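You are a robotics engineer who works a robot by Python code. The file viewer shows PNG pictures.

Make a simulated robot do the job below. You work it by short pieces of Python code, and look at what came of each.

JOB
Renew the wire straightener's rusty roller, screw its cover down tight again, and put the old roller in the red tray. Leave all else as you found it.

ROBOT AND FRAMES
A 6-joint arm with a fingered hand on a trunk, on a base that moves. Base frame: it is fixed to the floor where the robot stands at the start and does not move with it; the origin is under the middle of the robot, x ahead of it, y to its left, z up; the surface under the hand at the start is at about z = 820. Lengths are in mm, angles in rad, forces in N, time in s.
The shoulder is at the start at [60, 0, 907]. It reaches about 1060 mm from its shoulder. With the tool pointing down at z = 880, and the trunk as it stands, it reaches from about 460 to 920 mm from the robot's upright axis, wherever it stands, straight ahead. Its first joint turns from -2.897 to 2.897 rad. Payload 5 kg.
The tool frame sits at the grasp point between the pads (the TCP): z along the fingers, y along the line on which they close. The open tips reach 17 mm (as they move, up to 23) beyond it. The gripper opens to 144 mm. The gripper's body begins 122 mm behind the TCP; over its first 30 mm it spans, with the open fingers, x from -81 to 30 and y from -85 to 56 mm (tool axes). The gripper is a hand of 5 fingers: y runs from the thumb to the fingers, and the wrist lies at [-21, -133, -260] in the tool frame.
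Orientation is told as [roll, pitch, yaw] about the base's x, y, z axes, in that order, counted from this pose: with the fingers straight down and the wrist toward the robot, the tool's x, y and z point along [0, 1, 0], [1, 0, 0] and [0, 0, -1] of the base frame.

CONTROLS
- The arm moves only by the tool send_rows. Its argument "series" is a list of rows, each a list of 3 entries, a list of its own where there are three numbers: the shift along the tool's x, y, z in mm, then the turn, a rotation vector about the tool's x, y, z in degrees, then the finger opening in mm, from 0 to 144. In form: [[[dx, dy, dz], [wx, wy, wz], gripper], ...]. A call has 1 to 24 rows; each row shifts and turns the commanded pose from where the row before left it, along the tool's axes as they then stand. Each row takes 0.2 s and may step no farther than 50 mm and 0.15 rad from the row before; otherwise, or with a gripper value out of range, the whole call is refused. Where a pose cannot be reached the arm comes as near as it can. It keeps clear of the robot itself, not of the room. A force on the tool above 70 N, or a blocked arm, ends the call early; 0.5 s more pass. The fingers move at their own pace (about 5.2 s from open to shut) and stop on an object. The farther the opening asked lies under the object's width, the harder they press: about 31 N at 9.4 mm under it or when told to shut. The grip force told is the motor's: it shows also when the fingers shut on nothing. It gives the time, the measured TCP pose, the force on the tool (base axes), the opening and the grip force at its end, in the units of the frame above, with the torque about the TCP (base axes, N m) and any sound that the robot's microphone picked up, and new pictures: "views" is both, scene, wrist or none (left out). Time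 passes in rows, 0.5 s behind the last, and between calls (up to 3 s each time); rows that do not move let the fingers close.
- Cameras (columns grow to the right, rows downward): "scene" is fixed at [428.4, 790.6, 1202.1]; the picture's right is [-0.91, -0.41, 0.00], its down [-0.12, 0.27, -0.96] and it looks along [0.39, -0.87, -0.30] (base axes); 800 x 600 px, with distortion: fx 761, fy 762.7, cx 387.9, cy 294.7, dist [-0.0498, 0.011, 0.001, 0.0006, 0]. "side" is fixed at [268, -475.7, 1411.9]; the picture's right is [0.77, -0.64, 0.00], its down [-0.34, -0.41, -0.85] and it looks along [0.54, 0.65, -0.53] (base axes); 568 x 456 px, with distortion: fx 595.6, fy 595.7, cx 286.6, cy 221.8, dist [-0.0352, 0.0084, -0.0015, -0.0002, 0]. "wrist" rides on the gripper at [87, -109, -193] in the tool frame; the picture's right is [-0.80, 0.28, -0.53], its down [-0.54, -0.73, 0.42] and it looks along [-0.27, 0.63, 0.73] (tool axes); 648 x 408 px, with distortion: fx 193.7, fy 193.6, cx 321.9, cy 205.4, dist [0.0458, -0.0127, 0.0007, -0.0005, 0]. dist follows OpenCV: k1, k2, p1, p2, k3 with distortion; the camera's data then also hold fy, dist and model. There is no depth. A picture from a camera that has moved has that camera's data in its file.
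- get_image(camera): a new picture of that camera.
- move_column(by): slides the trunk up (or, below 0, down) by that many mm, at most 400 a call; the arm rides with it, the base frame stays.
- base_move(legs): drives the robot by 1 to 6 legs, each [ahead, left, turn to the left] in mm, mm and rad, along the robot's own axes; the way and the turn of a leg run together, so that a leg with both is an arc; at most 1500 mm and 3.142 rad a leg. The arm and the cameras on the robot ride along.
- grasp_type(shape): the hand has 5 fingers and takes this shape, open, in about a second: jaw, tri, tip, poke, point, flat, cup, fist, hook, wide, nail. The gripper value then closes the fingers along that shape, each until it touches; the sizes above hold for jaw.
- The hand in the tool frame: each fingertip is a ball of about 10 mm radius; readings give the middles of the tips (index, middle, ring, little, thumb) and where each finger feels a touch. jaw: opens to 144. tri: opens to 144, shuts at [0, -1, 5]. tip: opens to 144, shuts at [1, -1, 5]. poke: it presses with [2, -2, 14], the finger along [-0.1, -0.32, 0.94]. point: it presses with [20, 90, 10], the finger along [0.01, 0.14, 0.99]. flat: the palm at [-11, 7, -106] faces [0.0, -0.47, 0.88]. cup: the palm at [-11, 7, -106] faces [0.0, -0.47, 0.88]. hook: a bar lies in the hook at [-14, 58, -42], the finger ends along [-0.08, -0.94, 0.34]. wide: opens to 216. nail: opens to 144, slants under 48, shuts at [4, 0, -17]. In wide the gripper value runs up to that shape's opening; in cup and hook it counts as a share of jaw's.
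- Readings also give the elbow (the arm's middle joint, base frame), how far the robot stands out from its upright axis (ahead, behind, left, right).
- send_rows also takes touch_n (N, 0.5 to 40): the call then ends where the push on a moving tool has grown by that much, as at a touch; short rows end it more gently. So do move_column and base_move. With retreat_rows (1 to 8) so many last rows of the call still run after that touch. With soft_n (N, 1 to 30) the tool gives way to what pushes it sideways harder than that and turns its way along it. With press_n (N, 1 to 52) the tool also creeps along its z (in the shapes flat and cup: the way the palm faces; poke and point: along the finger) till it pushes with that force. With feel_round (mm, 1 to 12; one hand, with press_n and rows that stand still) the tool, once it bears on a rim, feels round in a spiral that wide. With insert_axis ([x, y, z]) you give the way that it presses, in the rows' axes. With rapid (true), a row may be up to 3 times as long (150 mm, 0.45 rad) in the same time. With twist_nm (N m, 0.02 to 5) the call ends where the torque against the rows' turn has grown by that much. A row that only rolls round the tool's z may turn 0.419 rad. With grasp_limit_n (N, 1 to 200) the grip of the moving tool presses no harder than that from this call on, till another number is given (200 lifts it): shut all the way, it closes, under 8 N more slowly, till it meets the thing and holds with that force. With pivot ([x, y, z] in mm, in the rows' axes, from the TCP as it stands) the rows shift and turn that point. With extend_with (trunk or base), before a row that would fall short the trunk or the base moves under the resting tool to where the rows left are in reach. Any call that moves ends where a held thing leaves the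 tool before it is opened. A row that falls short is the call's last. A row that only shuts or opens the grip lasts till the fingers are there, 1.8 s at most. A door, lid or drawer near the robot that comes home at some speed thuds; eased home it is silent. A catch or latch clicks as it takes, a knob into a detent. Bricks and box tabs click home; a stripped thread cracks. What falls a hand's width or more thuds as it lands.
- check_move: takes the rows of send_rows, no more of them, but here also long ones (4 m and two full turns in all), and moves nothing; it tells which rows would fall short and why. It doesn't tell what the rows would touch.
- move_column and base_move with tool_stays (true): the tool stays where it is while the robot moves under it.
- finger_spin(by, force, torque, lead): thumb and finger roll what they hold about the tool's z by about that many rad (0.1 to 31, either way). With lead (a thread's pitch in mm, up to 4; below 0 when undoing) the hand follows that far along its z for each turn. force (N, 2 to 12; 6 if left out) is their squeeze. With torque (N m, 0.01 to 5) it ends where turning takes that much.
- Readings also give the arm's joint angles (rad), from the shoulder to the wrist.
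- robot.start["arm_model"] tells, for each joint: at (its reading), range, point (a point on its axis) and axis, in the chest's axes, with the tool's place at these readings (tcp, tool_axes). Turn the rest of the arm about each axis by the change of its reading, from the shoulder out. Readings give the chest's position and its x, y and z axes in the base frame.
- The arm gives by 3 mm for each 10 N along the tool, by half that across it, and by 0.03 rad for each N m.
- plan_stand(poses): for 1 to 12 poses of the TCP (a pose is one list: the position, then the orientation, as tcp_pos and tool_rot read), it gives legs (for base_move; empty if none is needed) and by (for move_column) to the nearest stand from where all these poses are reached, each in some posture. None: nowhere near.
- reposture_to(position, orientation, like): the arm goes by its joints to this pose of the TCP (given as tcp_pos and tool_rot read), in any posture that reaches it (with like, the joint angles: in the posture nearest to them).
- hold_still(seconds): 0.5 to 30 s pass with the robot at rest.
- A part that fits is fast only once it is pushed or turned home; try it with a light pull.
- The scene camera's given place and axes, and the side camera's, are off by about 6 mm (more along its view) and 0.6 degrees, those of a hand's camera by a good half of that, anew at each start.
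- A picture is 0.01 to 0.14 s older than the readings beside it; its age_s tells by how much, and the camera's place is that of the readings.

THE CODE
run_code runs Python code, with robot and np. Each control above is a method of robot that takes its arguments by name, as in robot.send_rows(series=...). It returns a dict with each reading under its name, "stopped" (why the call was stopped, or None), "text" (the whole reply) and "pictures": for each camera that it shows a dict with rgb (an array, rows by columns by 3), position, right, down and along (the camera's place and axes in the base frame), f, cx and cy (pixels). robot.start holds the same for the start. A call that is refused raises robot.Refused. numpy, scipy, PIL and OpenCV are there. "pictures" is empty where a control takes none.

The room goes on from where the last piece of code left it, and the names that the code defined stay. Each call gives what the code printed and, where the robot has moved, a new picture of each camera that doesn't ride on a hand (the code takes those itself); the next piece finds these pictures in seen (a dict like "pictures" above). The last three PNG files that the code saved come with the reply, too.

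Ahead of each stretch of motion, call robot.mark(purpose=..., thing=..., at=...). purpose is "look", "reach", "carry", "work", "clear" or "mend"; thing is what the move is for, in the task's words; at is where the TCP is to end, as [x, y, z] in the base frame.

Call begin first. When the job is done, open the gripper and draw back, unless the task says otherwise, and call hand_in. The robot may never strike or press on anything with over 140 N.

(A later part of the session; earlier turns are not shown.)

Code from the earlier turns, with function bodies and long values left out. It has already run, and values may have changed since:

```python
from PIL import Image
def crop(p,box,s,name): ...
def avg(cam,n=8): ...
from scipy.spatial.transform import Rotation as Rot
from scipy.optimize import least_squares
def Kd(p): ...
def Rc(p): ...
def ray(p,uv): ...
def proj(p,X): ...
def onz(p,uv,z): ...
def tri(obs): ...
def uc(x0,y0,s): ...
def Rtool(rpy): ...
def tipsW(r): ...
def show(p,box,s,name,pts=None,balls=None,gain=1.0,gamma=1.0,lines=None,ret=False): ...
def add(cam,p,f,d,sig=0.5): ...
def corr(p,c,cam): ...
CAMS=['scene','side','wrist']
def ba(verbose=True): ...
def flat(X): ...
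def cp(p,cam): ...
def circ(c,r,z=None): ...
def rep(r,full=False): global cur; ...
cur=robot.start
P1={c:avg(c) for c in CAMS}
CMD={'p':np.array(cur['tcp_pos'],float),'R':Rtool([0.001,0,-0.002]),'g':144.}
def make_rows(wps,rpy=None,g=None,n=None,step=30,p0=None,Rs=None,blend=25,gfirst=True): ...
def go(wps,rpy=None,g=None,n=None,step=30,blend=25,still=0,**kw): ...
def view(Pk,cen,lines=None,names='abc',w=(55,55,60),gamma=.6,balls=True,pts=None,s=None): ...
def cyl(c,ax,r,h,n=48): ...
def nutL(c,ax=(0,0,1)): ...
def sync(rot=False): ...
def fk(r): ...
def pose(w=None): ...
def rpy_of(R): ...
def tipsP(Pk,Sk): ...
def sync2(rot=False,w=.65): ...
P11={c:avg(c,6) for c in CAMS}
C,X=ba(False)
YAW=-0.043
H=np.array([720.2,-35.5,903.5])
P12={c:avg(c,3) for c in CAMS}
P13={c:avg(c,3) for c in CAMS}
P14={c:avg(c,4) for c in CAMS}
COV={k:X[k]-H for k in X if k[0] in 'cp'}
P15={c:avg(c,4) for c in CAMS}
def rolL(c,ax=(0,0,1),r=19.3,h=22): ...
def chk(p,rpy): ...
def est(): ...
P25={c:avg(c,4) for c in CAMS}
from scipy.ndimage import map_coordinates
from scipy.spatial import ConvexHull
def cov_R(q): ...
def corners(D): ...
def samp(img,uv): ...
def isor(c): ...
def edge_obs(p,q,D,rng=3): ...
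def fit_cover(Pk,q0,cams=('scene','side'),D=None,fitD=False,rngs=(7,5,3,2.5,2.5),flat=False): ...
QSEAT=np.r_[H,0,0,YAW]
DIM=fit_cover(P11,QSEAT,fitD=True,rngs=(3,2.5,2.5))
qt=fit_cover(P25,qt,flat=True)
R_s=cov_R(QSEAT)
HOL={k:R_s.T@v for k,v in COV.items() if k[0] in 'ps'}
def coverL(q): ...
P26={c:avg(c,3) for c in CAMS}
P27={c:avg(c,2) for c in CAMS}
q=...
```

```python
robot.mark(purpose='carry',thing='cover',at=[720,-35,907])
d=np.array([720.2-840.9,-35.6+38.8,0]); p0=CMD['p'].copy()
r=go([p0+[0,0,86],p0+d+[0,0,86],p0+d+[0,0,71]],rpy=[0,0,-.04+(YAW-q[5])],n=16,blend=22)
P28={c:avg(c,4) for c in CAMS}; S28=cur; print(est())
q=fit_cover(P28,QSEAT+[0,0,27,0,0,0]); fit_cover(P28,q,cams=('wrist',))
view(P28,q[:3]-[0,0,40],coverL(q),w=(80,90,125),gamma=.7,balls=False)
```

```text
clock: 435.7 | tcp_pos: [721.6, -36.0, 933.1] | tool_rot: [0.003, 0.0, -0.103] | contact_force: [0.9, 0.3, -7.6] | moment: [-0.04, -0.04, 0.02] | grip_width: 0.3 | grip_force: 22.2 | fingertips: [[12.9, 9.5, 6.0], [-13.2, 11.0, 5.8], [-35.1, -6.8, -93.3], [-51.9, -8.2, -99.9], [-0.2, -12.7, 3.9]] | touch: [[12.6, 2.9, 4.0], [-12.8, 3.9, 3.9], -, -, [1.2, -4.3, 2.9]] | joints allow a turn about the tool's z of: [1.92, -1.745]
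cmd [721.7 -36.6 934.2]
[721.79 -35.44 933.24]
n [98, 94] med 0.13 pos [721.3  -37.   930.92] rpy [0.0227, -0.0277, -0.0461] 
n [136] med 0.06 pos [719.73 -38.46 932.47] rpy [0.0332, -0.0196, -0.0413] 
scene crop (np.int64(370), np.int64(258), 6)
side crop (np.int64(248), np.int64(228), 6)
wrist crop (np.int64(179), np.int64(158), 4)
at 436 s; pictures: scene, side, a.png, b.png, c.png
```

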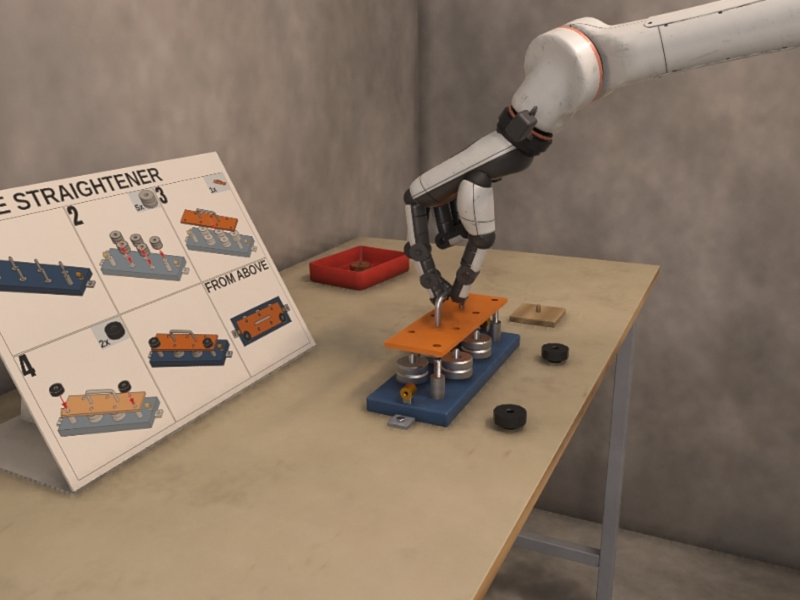

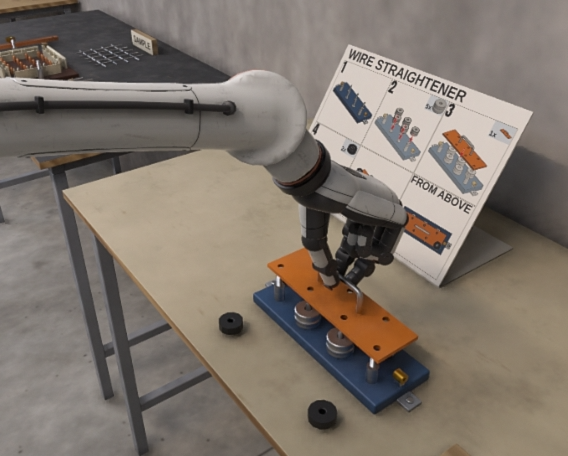

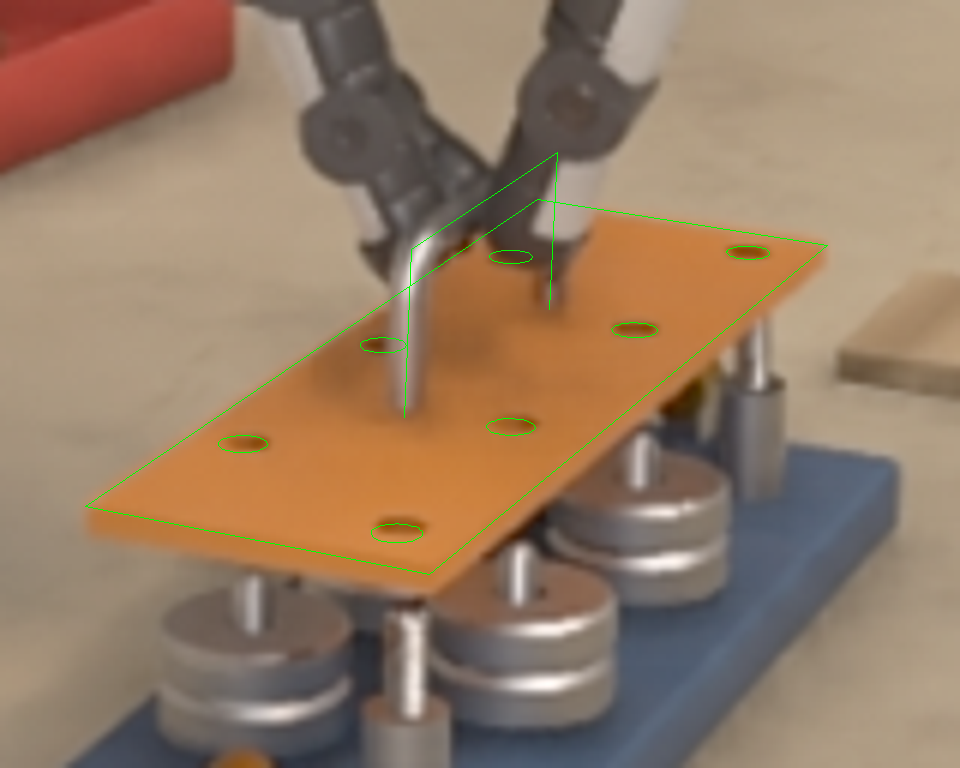

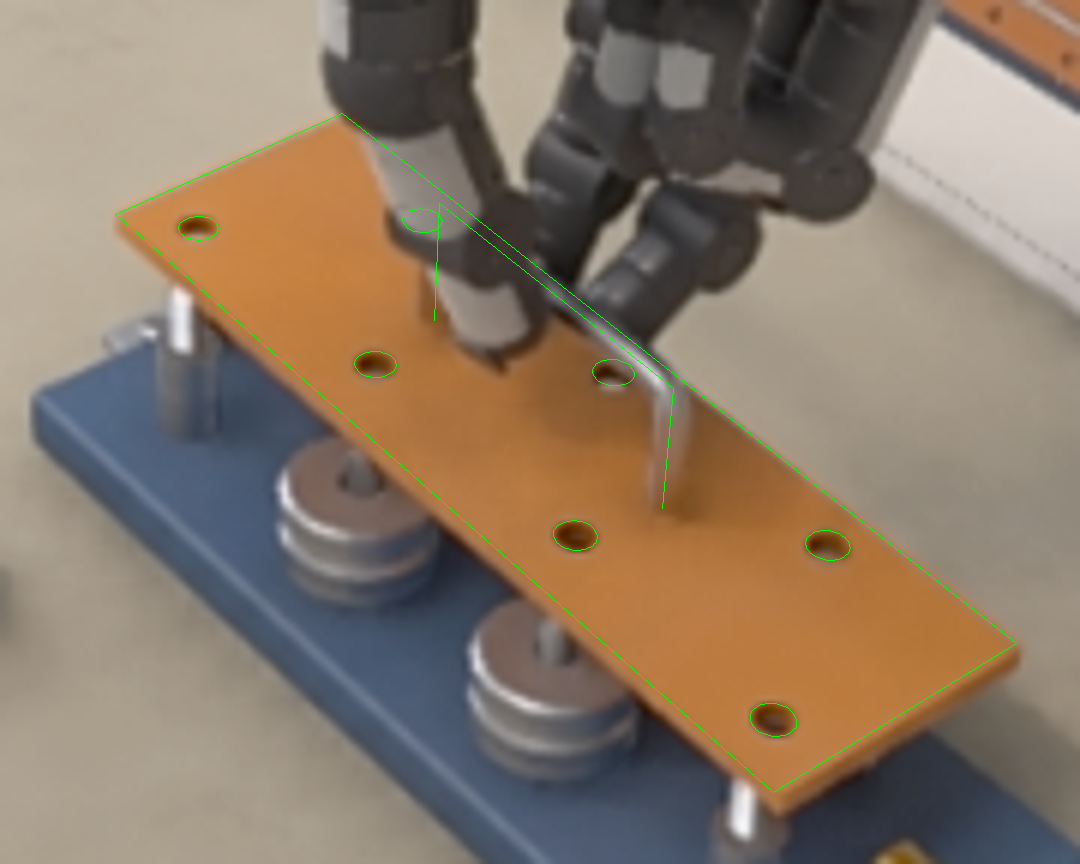

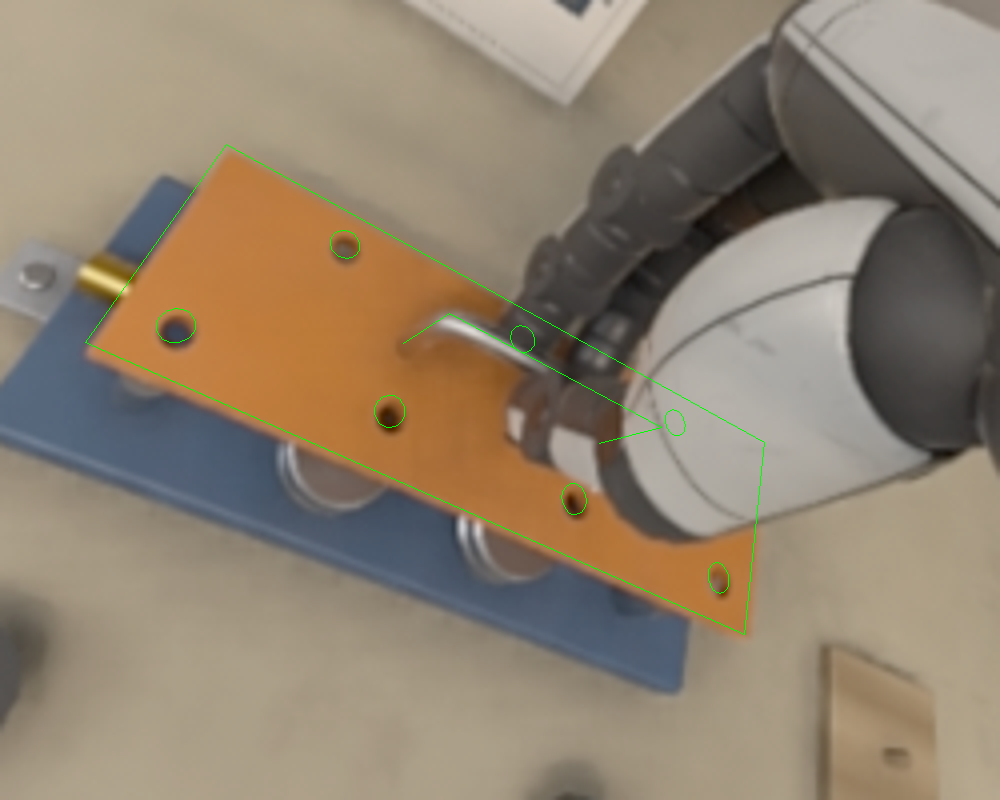

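```python
Q={c:cp(P28[c],c) for c in CAMS}
s_=uc(370,258,6); d_=uc(248,228,6)
for n,a,b in [('sL',(400,529),(197,226)),('sR',(749,253),(774,719)),('pNL',(512,425),(376,363)),('pNR',(636,329),(577,535)),('pFR',(512,258),(829,545))]:
    print(n,tri([(Q['scene'],s_(*a)),(Q['side'],d_(*b))]),q[:3]+cov_R(q)@HOL[n],'seat',QSEAT[:3]+R_s@HOL[n])
def mont(ims,name,cols=2):
    w=max(i.width for i in ims);h=max(i.height for i in ims)
    M=Image.new('RGB',(w*cols,h*((len(ims)+cols-1)//cols)))
    for k,i in enumerate(ims): M.paste(i,((k%cols)*w,(k//cols)*h))
    M.save(name)
def patch(Pk,c,cen,h,s,lines=None,gamma=.7):
    p=cp(Pk[c],c); u,v=proj(p,cen)[0].round().astype(int); print(c,(int(u-h),int(v-h),s))
    return show(p,(u-h,v-h,u+h,v+h),s,None,lines=lines,gamma=gamma,ret=True)
ims=[]
for n in ['nL','nR']:
    for c in ['scene','side']:
        ims.append(patch(P11,c,np.r_[X[n][:2],875],15,20,[circ(X[n],4,882.5),circ(X[n],4,868.6)]))
mont(ims,'a.png')
```

```text
sL (array([701.97,  65.63, 898.59]), [0.0, 0.0]) [702.5   65.73 897.66] seat [700.15  66.45 868.6 ]
sR (array([ 693.69, -135.86,  893.13]), [0.2, 0.2]) [ 693.7  -135.84  893.09] seat [ 691.83 -135.19  868.6 ]
pNL (array([702.73,   0.07, 896.91]), [0.1, 0.1]) [702.79   0.24 896.46] seat [700.6    0.96 868.8 ]
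pNR (array([699.51, -70.76, 895.05]), [0.2, 0.2]) [699.53 -70.36 894.79] seat [697.51 -69.67 868.73]
pFR (array([ 739.99, -107.5 ,  895.09]), [0.3, 0.3]) [ 739.98 -107.35  895.21] seat [ 738.07 -106.55  868.78]
scene (422, 351, 20)
side (264, 263, 20)
scene (480, 298, 20)
side (359, 343, 20)
at 436 s; pictures: a.png
```

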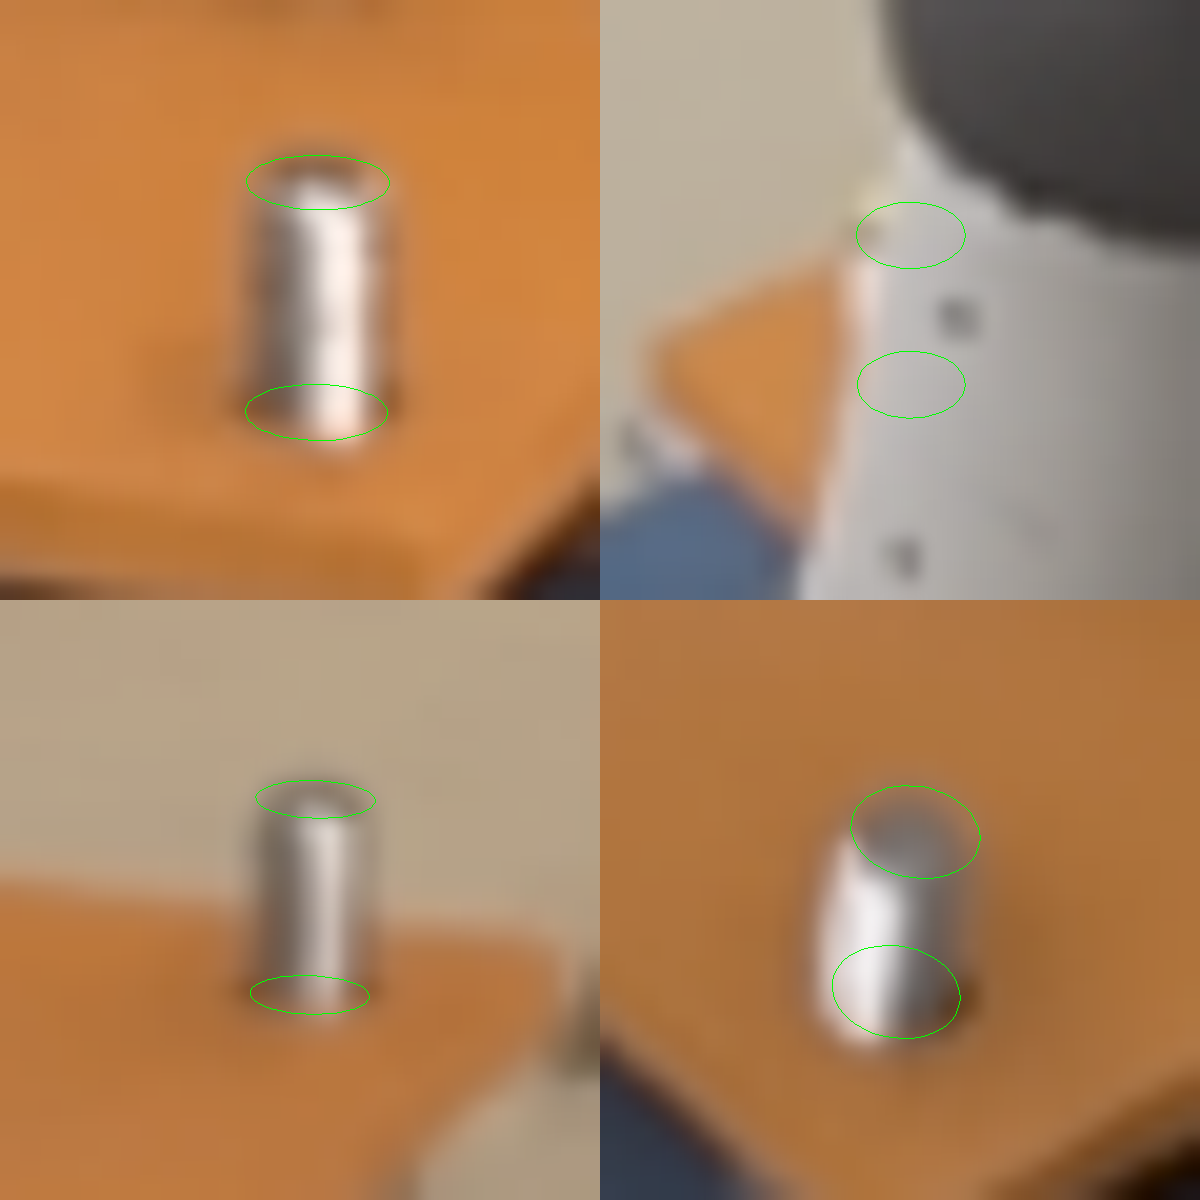

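```python
def move_obj(qa,qb,n=3,**kw):
    Rd=cov_R(qb)@cov_R(qa).T; t=est()
    t2=qb[:3]+Rd@(t-qa[:3])
    return go([CMD['p']+t2-t],rpy=rpy_of(Rd@CMD['R']),n=n,**kw)
q=np.array([721.2,-37.15,931.3,0.026,-0.025,-0.0438])
print([q[:3]+cov_R(q)@HOL[n] for n in ['sL','sR']])
r=move_obj(q,QSEAT+[-.3,0,22,0,0,0])
P29={c:avg(c,4) for c in CAMS}; S29=cur; print(est())
q=fit_cover(P29,QSEAT+[0,0,22,0,0,0])
print([q[:3]+cov_R(q)@HOL[n]-(QSEAT[:3]+R_s@HOL[n]) for n in ['sL','sR']])
view(P29,q[:3]-[0,0,40],coverL(q),w=(80,90,125),gamma=.7,balls=False)
```

```text
[array([702.08,  65.65, 898.44]), array([ 693.74, -135.92,  893.2 ])]
clock: 436.6 | tcp_pos: [718.9, -34.3, 928.4] | tool_rot: [-0.025, 0.024, -0.105] | contact_force: [0.2, -0.6, -8.0] | moment: [0.01, -0.04, -0.02] | grip_width: 0.3 | grip_force: 22.4 | fingertips: [[12.9, 9.5, 6.0], [-13.2, 11.0, 5.8], [-35.1, -6.8, -93.3], [-51.9, -8.2, -99.9], [-0.2, -12.7, 3.9]] | touch: [[11.3, 2.5, 3.8], [-13.1, 4.4, 4.4], -, -, [1.6, -4.9, 2.9]] | joints allow a turn about the tool's z of: [1.745, -1.745]
cmd [720.45 -34.9  928.34]
[719.39 -33.85 927.22]
n [93, 92] med 0.13 pos [718.36 -35.22 925.31] rpy [-0.005, -0.0077, -0.0514] 
[array([-0.72,  0.26, 21.12]), array([-2.43,  0.34, 22.12])]
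scene crop (np.int64(372), np.int64(263), 6)
side crop (np.int64(245), np.int64(231), 6)
wrist crop (np.int64(178), np.int64(158), 4)
at 437 s; pictures: scene, side, a.png, b.png, c.png
```

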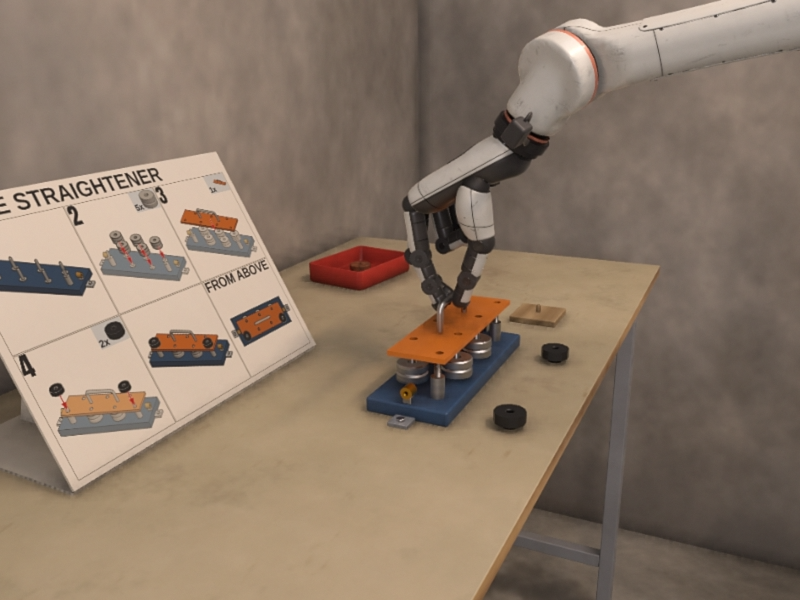

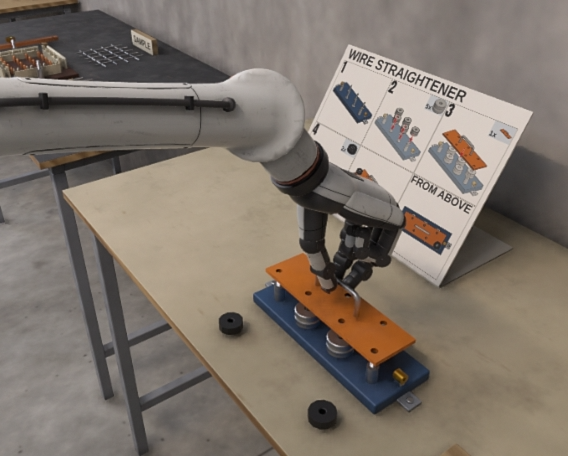

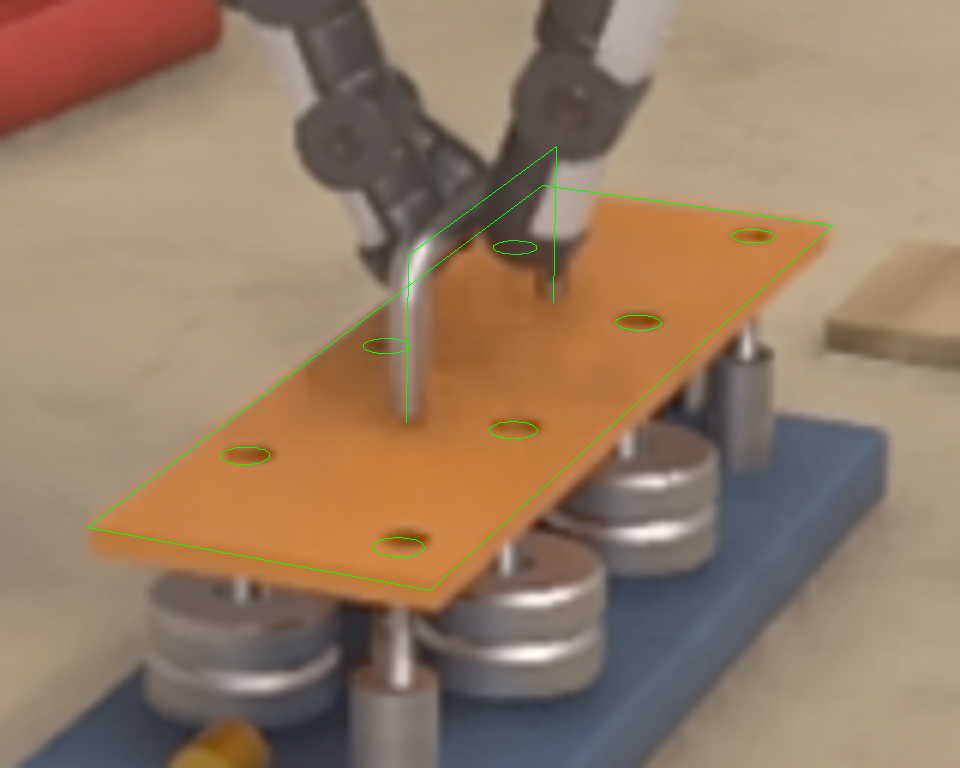

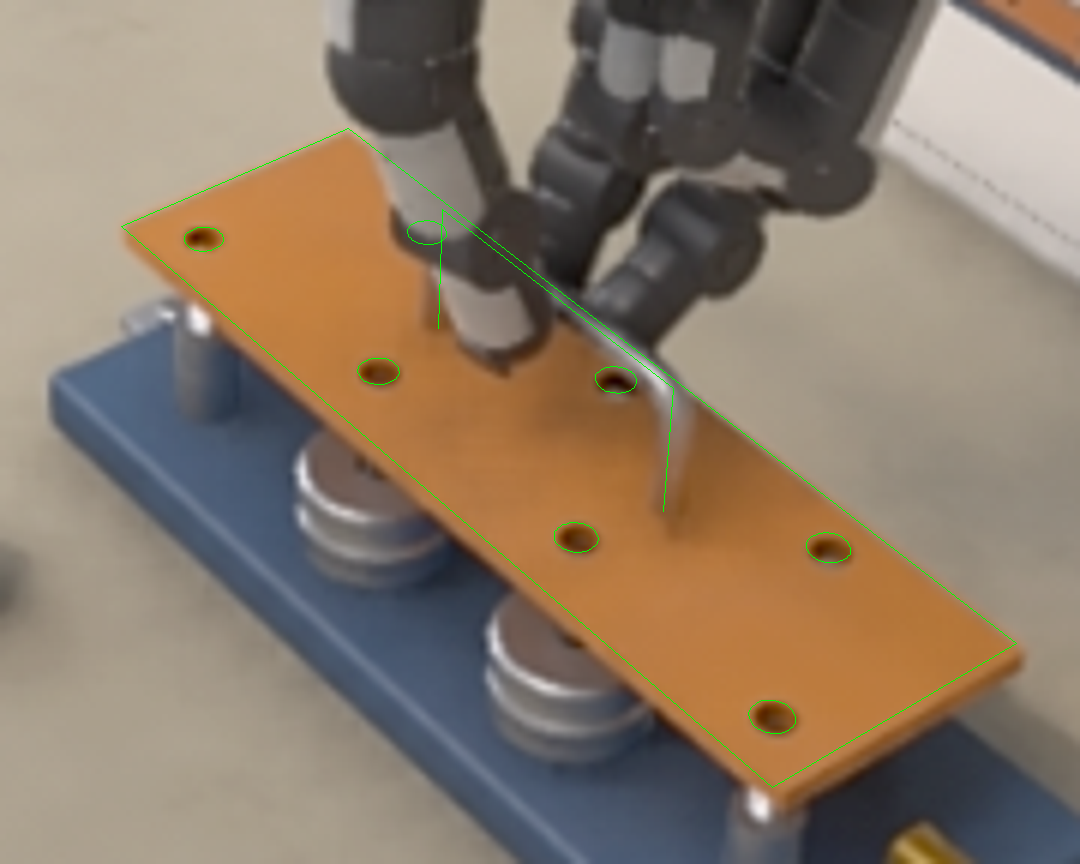

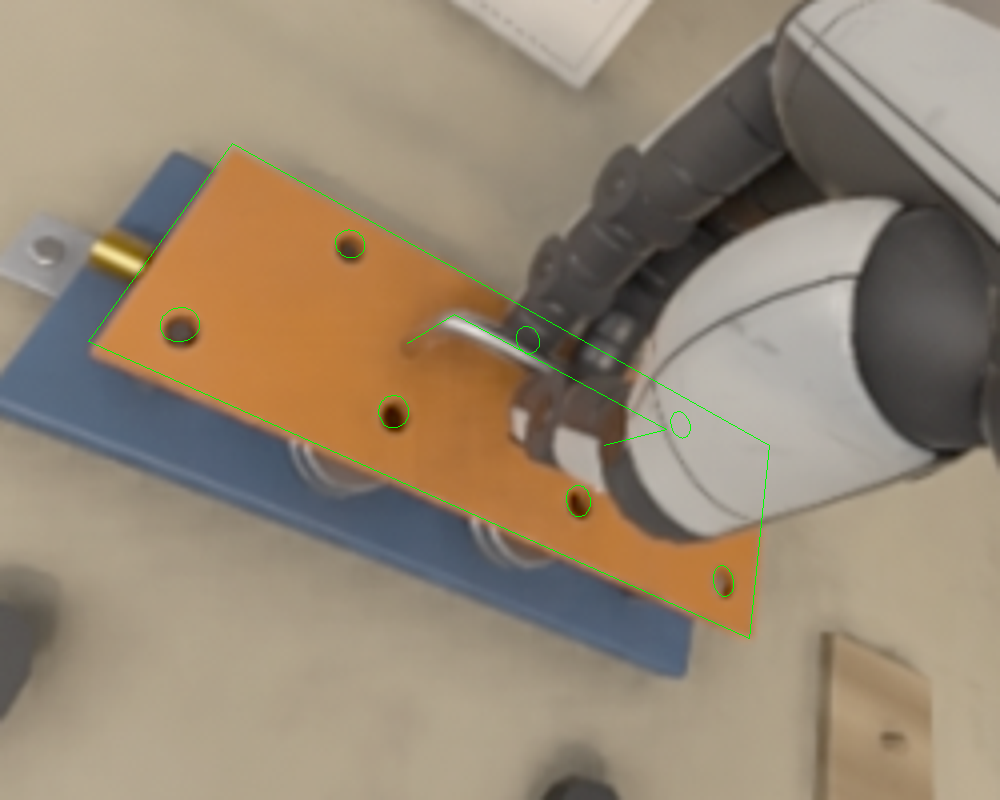

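```python
p=CMD['p']+[1.5,-.2,0]
Rn=Rot.from_euler('z',.006).as_matrix()@CMD['R']
rows1,p1,R1,g=make_rows([p+[0,0,-1.5]],rpy=rpy_of(Rn),n=2)
rows2,p2,R2,g=make_rows([p+[0,0,-24.5]],n=12,p0=p1,Rs=R1)
r=rep(robot.send_rows(series=rows1+rows2,touch_n=7)); CMD.update(p=p2,R=R2)
P30={c:avg(c,4) for c in CAMS}; S30=cur; print(est())
q=fit_cover(P30,QSEAT+[0,0,est()[2]-905.5,0,0,0])
print([q[:3]+cov_R(q)@HOL[n]-(QSEAT[:3]+R_s@HOL[n]) for n in ['sL','sR']])
view(P30,q[:3]-[0,0,40],None,w=(80,90,125),gamma=.7,balls=False)
```

```text
clock: 439.7 | tcp_pos: [721.5, -33.8, 905.0] | tool_rot: [-0.026, 0.023, -0.096] | contact_force: [-0.1, 0.1, -5.7] | moment: [0.0, 0.01, -0.01] | grip_width: 0.3 | grip_force: 21.9 | fingertips: [[12.9, 9.5, 6.0], [-13.2, 11.0, 5.8], [-35.1, -6.8, -93.3], [-51.9, -8.2, -99.9], [-0.2, -12.7, 3.9]] | touch: [[12.1, 2.6, 4.2], [-12.8, 4.5, 3.5], -, -, [1.5, -5.0, 2.7]] | joints allow a turn about the tool's z of: [1.92, -1.745]
[721.5  -34.34 905.  ]
n [85, 104] med 0.11 pos [720.37 -36.19 903.35] rpy [-0.001, -0.0021, -0.0408] 
[array([ 0.01, -0.78, -0.3 ]), array([ 0.46, -0.79, -0.1 ])]
scene crop (np.int64(371), np.int64(279), 6)
side crop (np.int64(246), np.int64(243), 6)
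wrist crop (np.int64(178), np.int64(158), 4)
at 440 s; pictures: scene, side, a.png, b.png, c.png
```

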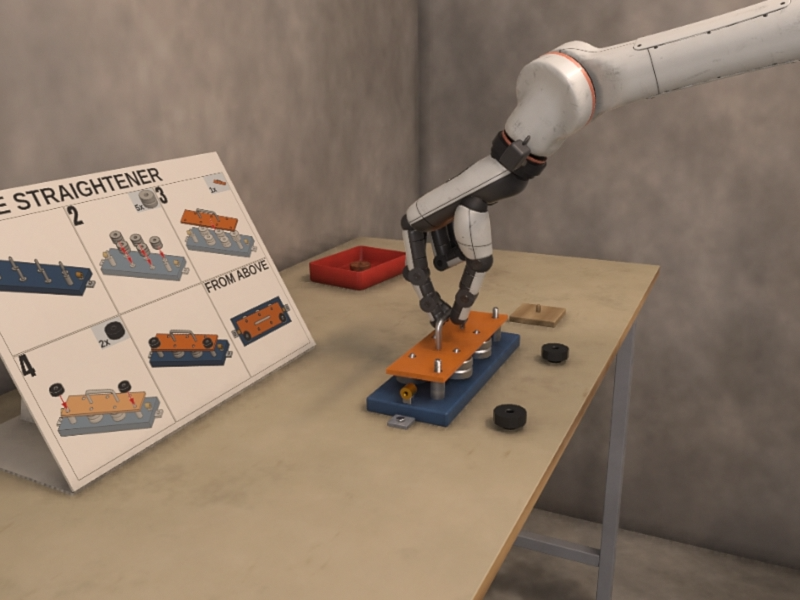

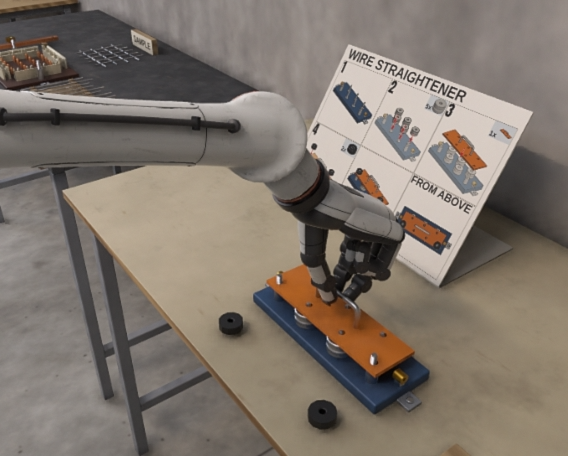

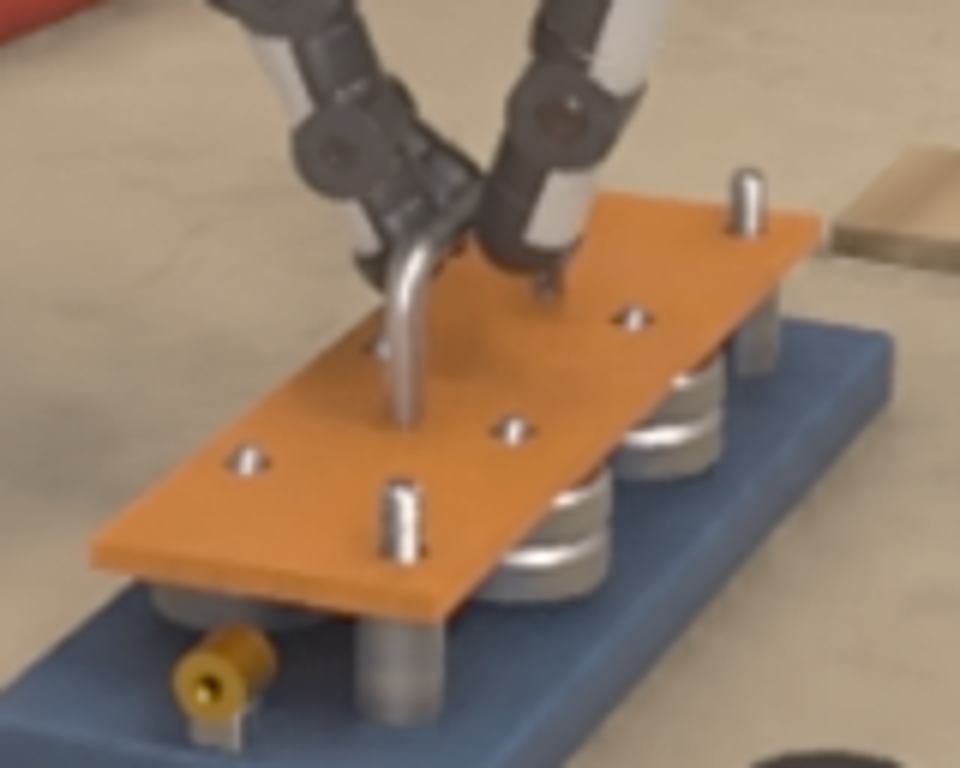

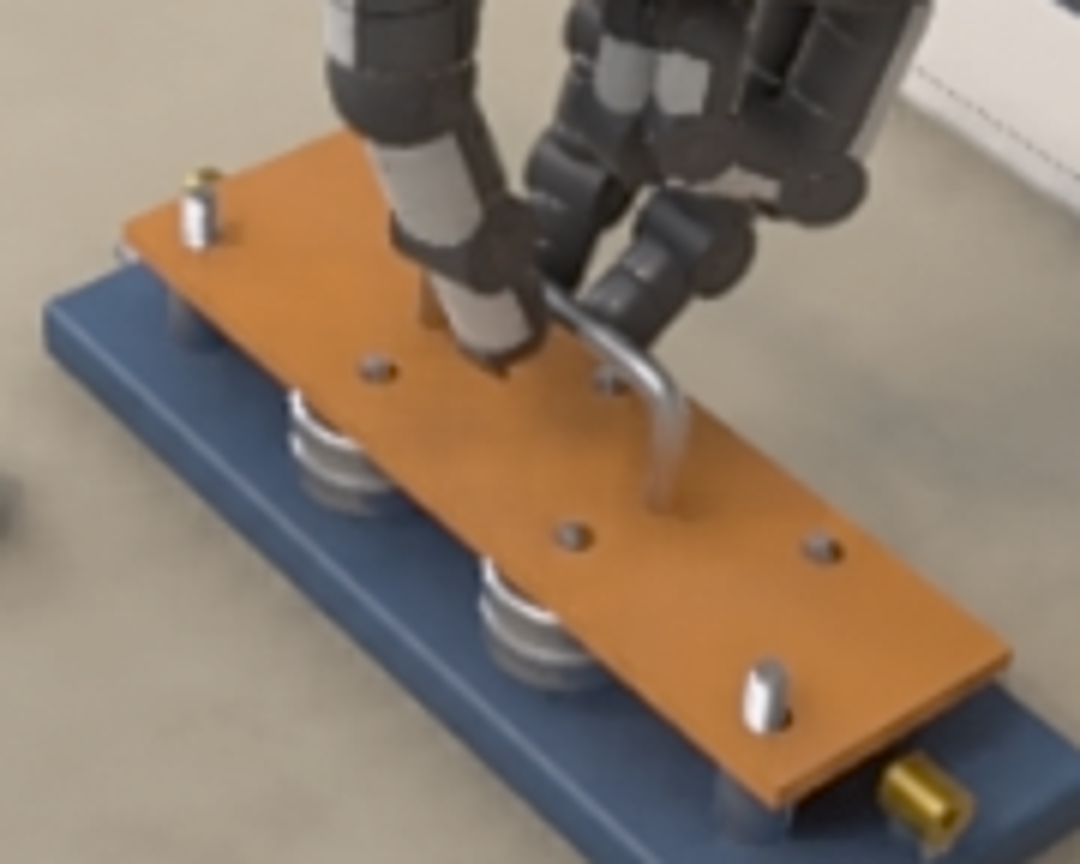

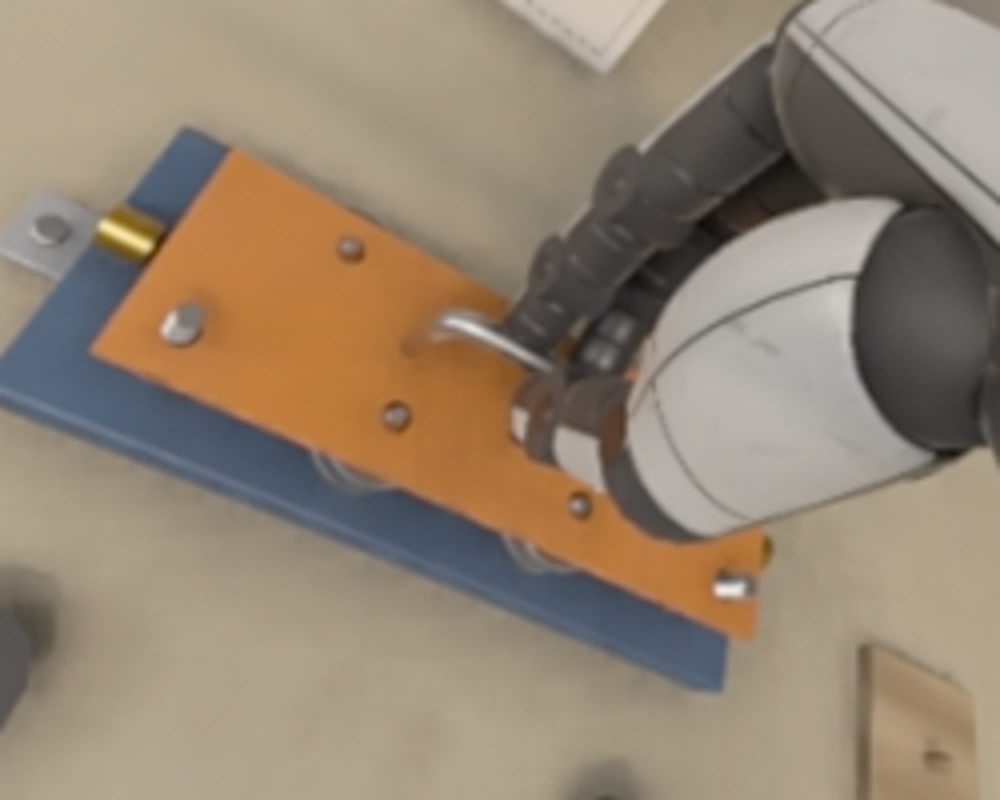

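```python
robot.mark(purpose='clear',thing='cover',at=[721,-35,940])
r=go([CMD['p']],g=28,n=1)
CMD['p']=est(); CMD['R']=Rtool([-.025,.023,-.097])
robot.mark(purpose='reach',thing='left cover nut',at=[614,72,841])
r=go([[721.5,-34,950],[660,25,945]],rpy=[0,0,0],n=6,blend=22)
r=rep(robot.grasp_type(shape='tip')); CMD['g']=144
P31={c:avg(c,4) for c in CAMS}; S31=cur
fit_cover(P31,QSEAT,rngs=(3,2.5,2.5))
Q={c:cp(P11[c],c) for c in CAMS}
NL0=np.array([614,72,839.3]); NR0=np.array([608.5,-132,839.3])
ims=[]
for n in [NL0,NR0]:
    for c in ['scene','side']: ims.append(patch(P25,c,n,22,14,nutL(n),gamma=.5))
mont(ims,'a.png')
```

```text
clock: 441.4 | tcp_pos: [720.9, -34.7, 903.7] | tool_rot: [-0.026, 0.025, -0.096] | contact_force: [-0.2, -0.1, -0.2] | mean force: [0.07, 0.33, -0.98] | moment: [0.01, 0.0, 0.02] | grip_width: 28.8 | grip_force: 0.0 | fingertips: [[12.0, 23.9, 4.7], [-11.7, 24.1, 4.4], [-34.7, -9.3, -79.3], [-51.8, -11.7, -88.8], [-0.2, -24.7, 3.8]] | joints allow a turn about the tool's z of: [1.92, -1.745]
cmd [721.95 -35.1  903.84]
clock: 443.3 | tcp_pos: [658.7, 23.7, 944.7] | tool_rot: [0.0, 0.0, -0.001] | contact_force: [0.9, 0.6, 0.0] | moment: [0.03, -0.01, -0.02] | grip_width: 28.8 | grip_force: 0.0 | fingertips: [[12.0, 23.9, 4.7], [-11.7, 24.1, 4.4], [-34.7, -9.3, -79.3], [-51.8, -10.8, -87.8], [-0.2, -24.7, 3.8]] | joints allow a turn about the tool's z of: [2.094, -1.92]
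cmd [660.  25. 945.]
clock: 444.2 | tcp_pos: [658.5, 23.9, 944.9] | tool_rot: [-0.002, 0.0, -0.001] | contact_force: [-0.5, 0.3, -0.5] | moment: [-0.04, -0.02, 0.04] | grip_width: 137.7 | grip_force: 0.0 | fingertips: [[1.0, 82.0, 4.2], [-12.9, -7.1, -62.3], [-34.7, -9.3, -79.3], [-51.8, -10.8, -87.8], [-0.2, -81.5, 2.9]]
n [97, 109] med 0.09 pos [720.41 -36.16 903.3 ] rpy [-0.0008, -0.0012, -0.0393] 
scene (488, 388, 14)
side (208, 297, 14)
scene (533, 325, 14)
side (299, 387, 14)
at 444 s; pictures: scene, side, a.png
```

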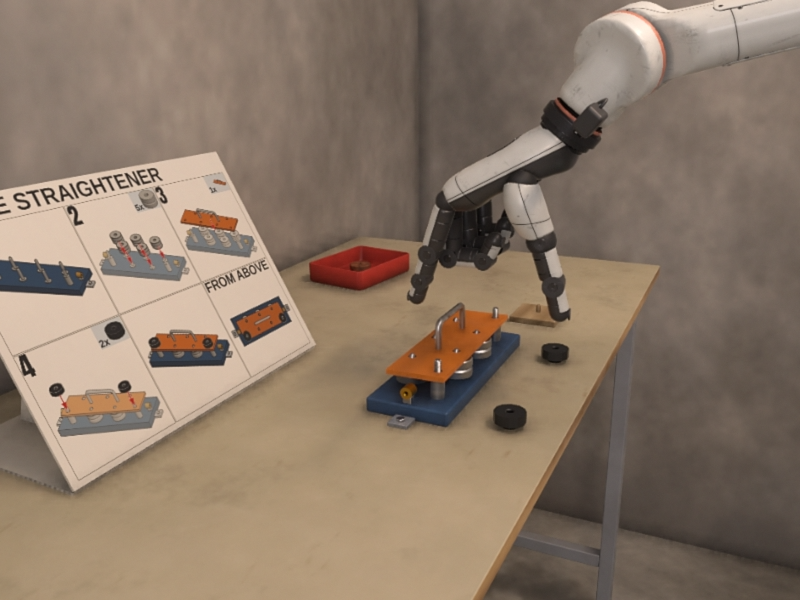

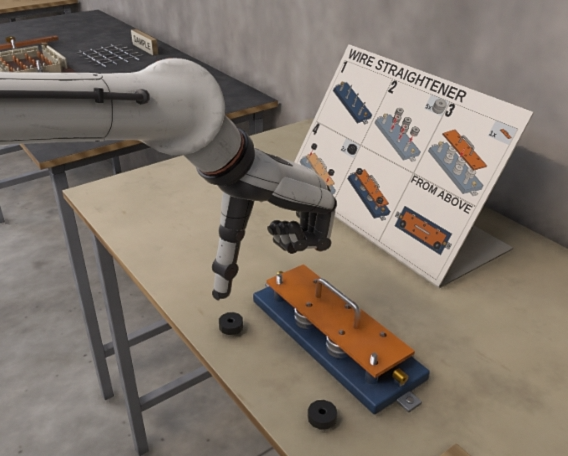

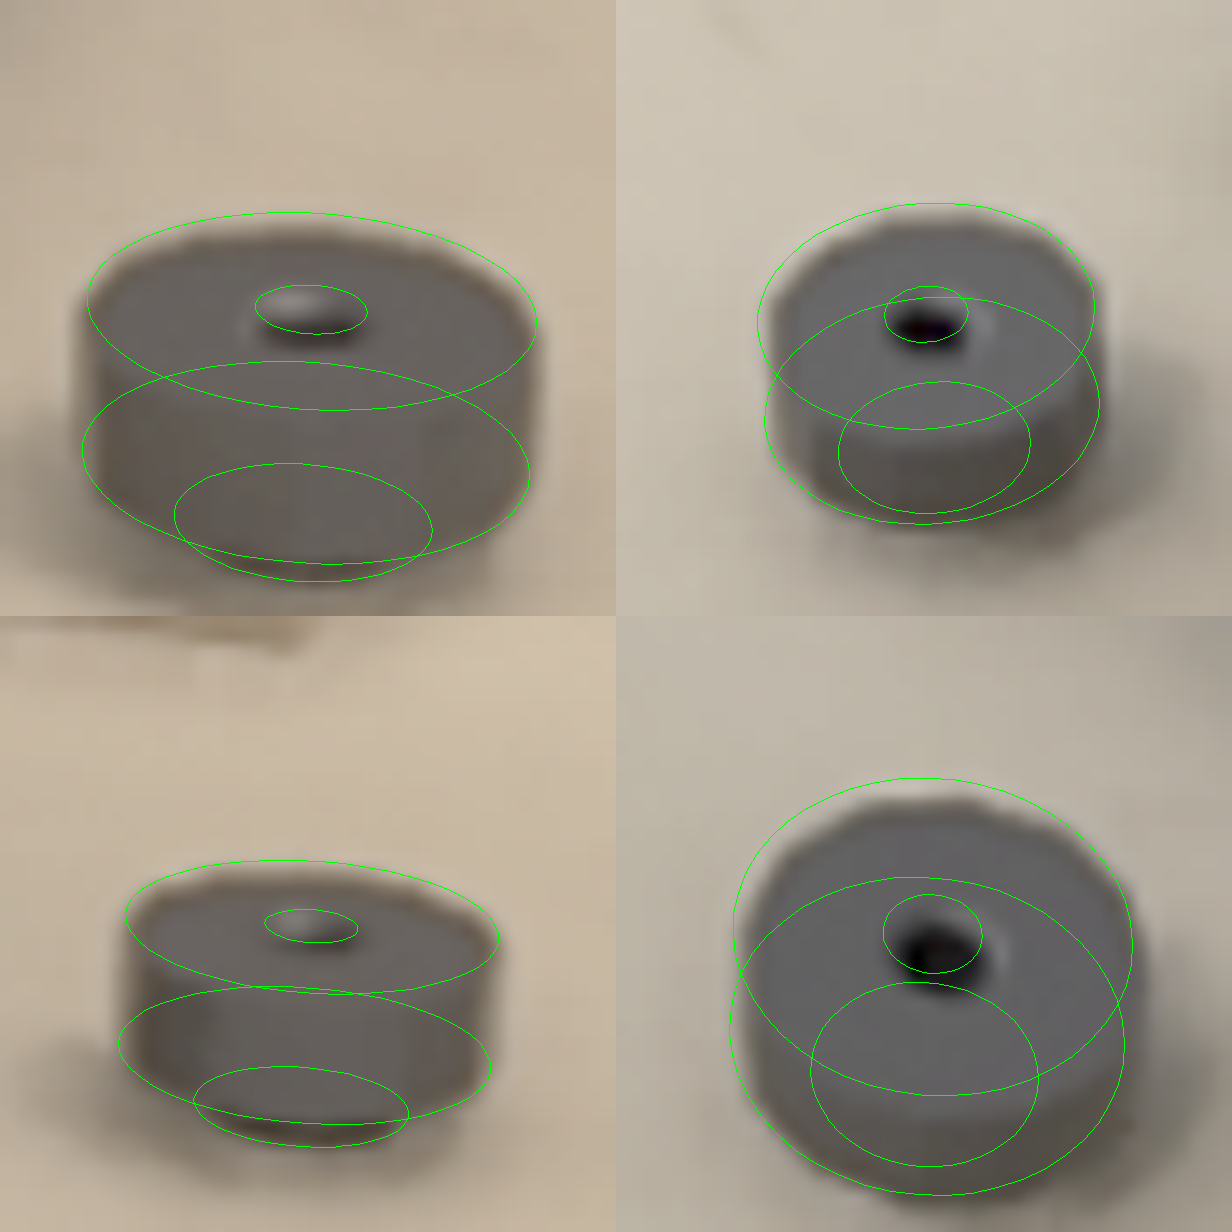

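```python
Q={c:cp(P25[c],c) for c in CAMS}
NL0,e=tri([(Q['scene'],uc(488,388,14)(310,318)),(Q['side'],uc(208,297,14)(320,320))]);print(NL0,e)
NR0,e=tri([(Q['scene'],uc(533,325,14)(310,314)),(Q['side'],uc(299,387,14)(326,332))]);print(NR0,e)
CMD['p']=(CMD['p']+est())/2
r=go([[NL0[0]-1,NL0[1],935],[NL0[0]-1,NL0[1],858]],g=48,n=16,blend=40)
e=est(); print(e)
tgt=NL0+[0,0,2.5]
r=go([CMD['p']+(tgt-e)*[.8,.8,1]+[-.5,0,0]],n=4,touch_n=4)
P32={c:avg(c,3) for c in CAMS}; S32=cur; print(est())
view(P32,NL0,nutL(NL0),w=(50,45,50),gamma=.55)
```

```text
[614.48  71.38 838.39] [0.3, 0.3]
[ 608.74 -133.09  838.41] [0.1, 0.1]
clock: 448.0 | tcp_pos: [613.0, 71.5, 856.9] | tool_rot: [-0.002, 0.0, -0.001] | contact_force: [-0.3, -0.4, 0.5] | moment: [-0.01, 0.0, 0.02] | grip_width: 49.0 | grip_force: 0.0 | fingertips: [[0.8, 34.3, 4.9], [-12.5, -5.1, -67.0], [-36.4, -9.4, -78.1], [-51.8, -10.8, -87.8], [0.2, -35.3, 3.7]] | joints allow a turn about the tool's z of: [2.793, 0.0]
cmd [613.48  71.38 858.  ]
[613.37  72.4  857.07]
clock: 449.2 | tcp_pos: [616.1, 71.4, 841.7] | tool_rot: [-0.002, 0.002, -0.001] | contact_force: [0.1, 0.6, -0.2] | moment: [0.01, -0.02, 0.0] | grip_width: 49.0 | grip_force: 0.1 | fingertips: [[0.8, 34.3, 4.9], [-12.5, -5.1, -67.0], [-36.4, -9.4, -78.1], [-51.8, -10.8, -87.8], [0.2, -35.3, 3.7]] | joints allow a turn about the tool's z of: [0.0, 0.0]
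cmd [613.88  70.57 841.82]
[615.53  71.75 841.4 ]
scene crop (np.int64(459), np.int64(370), 11)
side crop (np.int64(185), np.int64(284), 12)
wrist crop (np.int64(268), np.int64(211), 11)
at 449 s; pictures: scene, side, a.png, b.png, c.png
```

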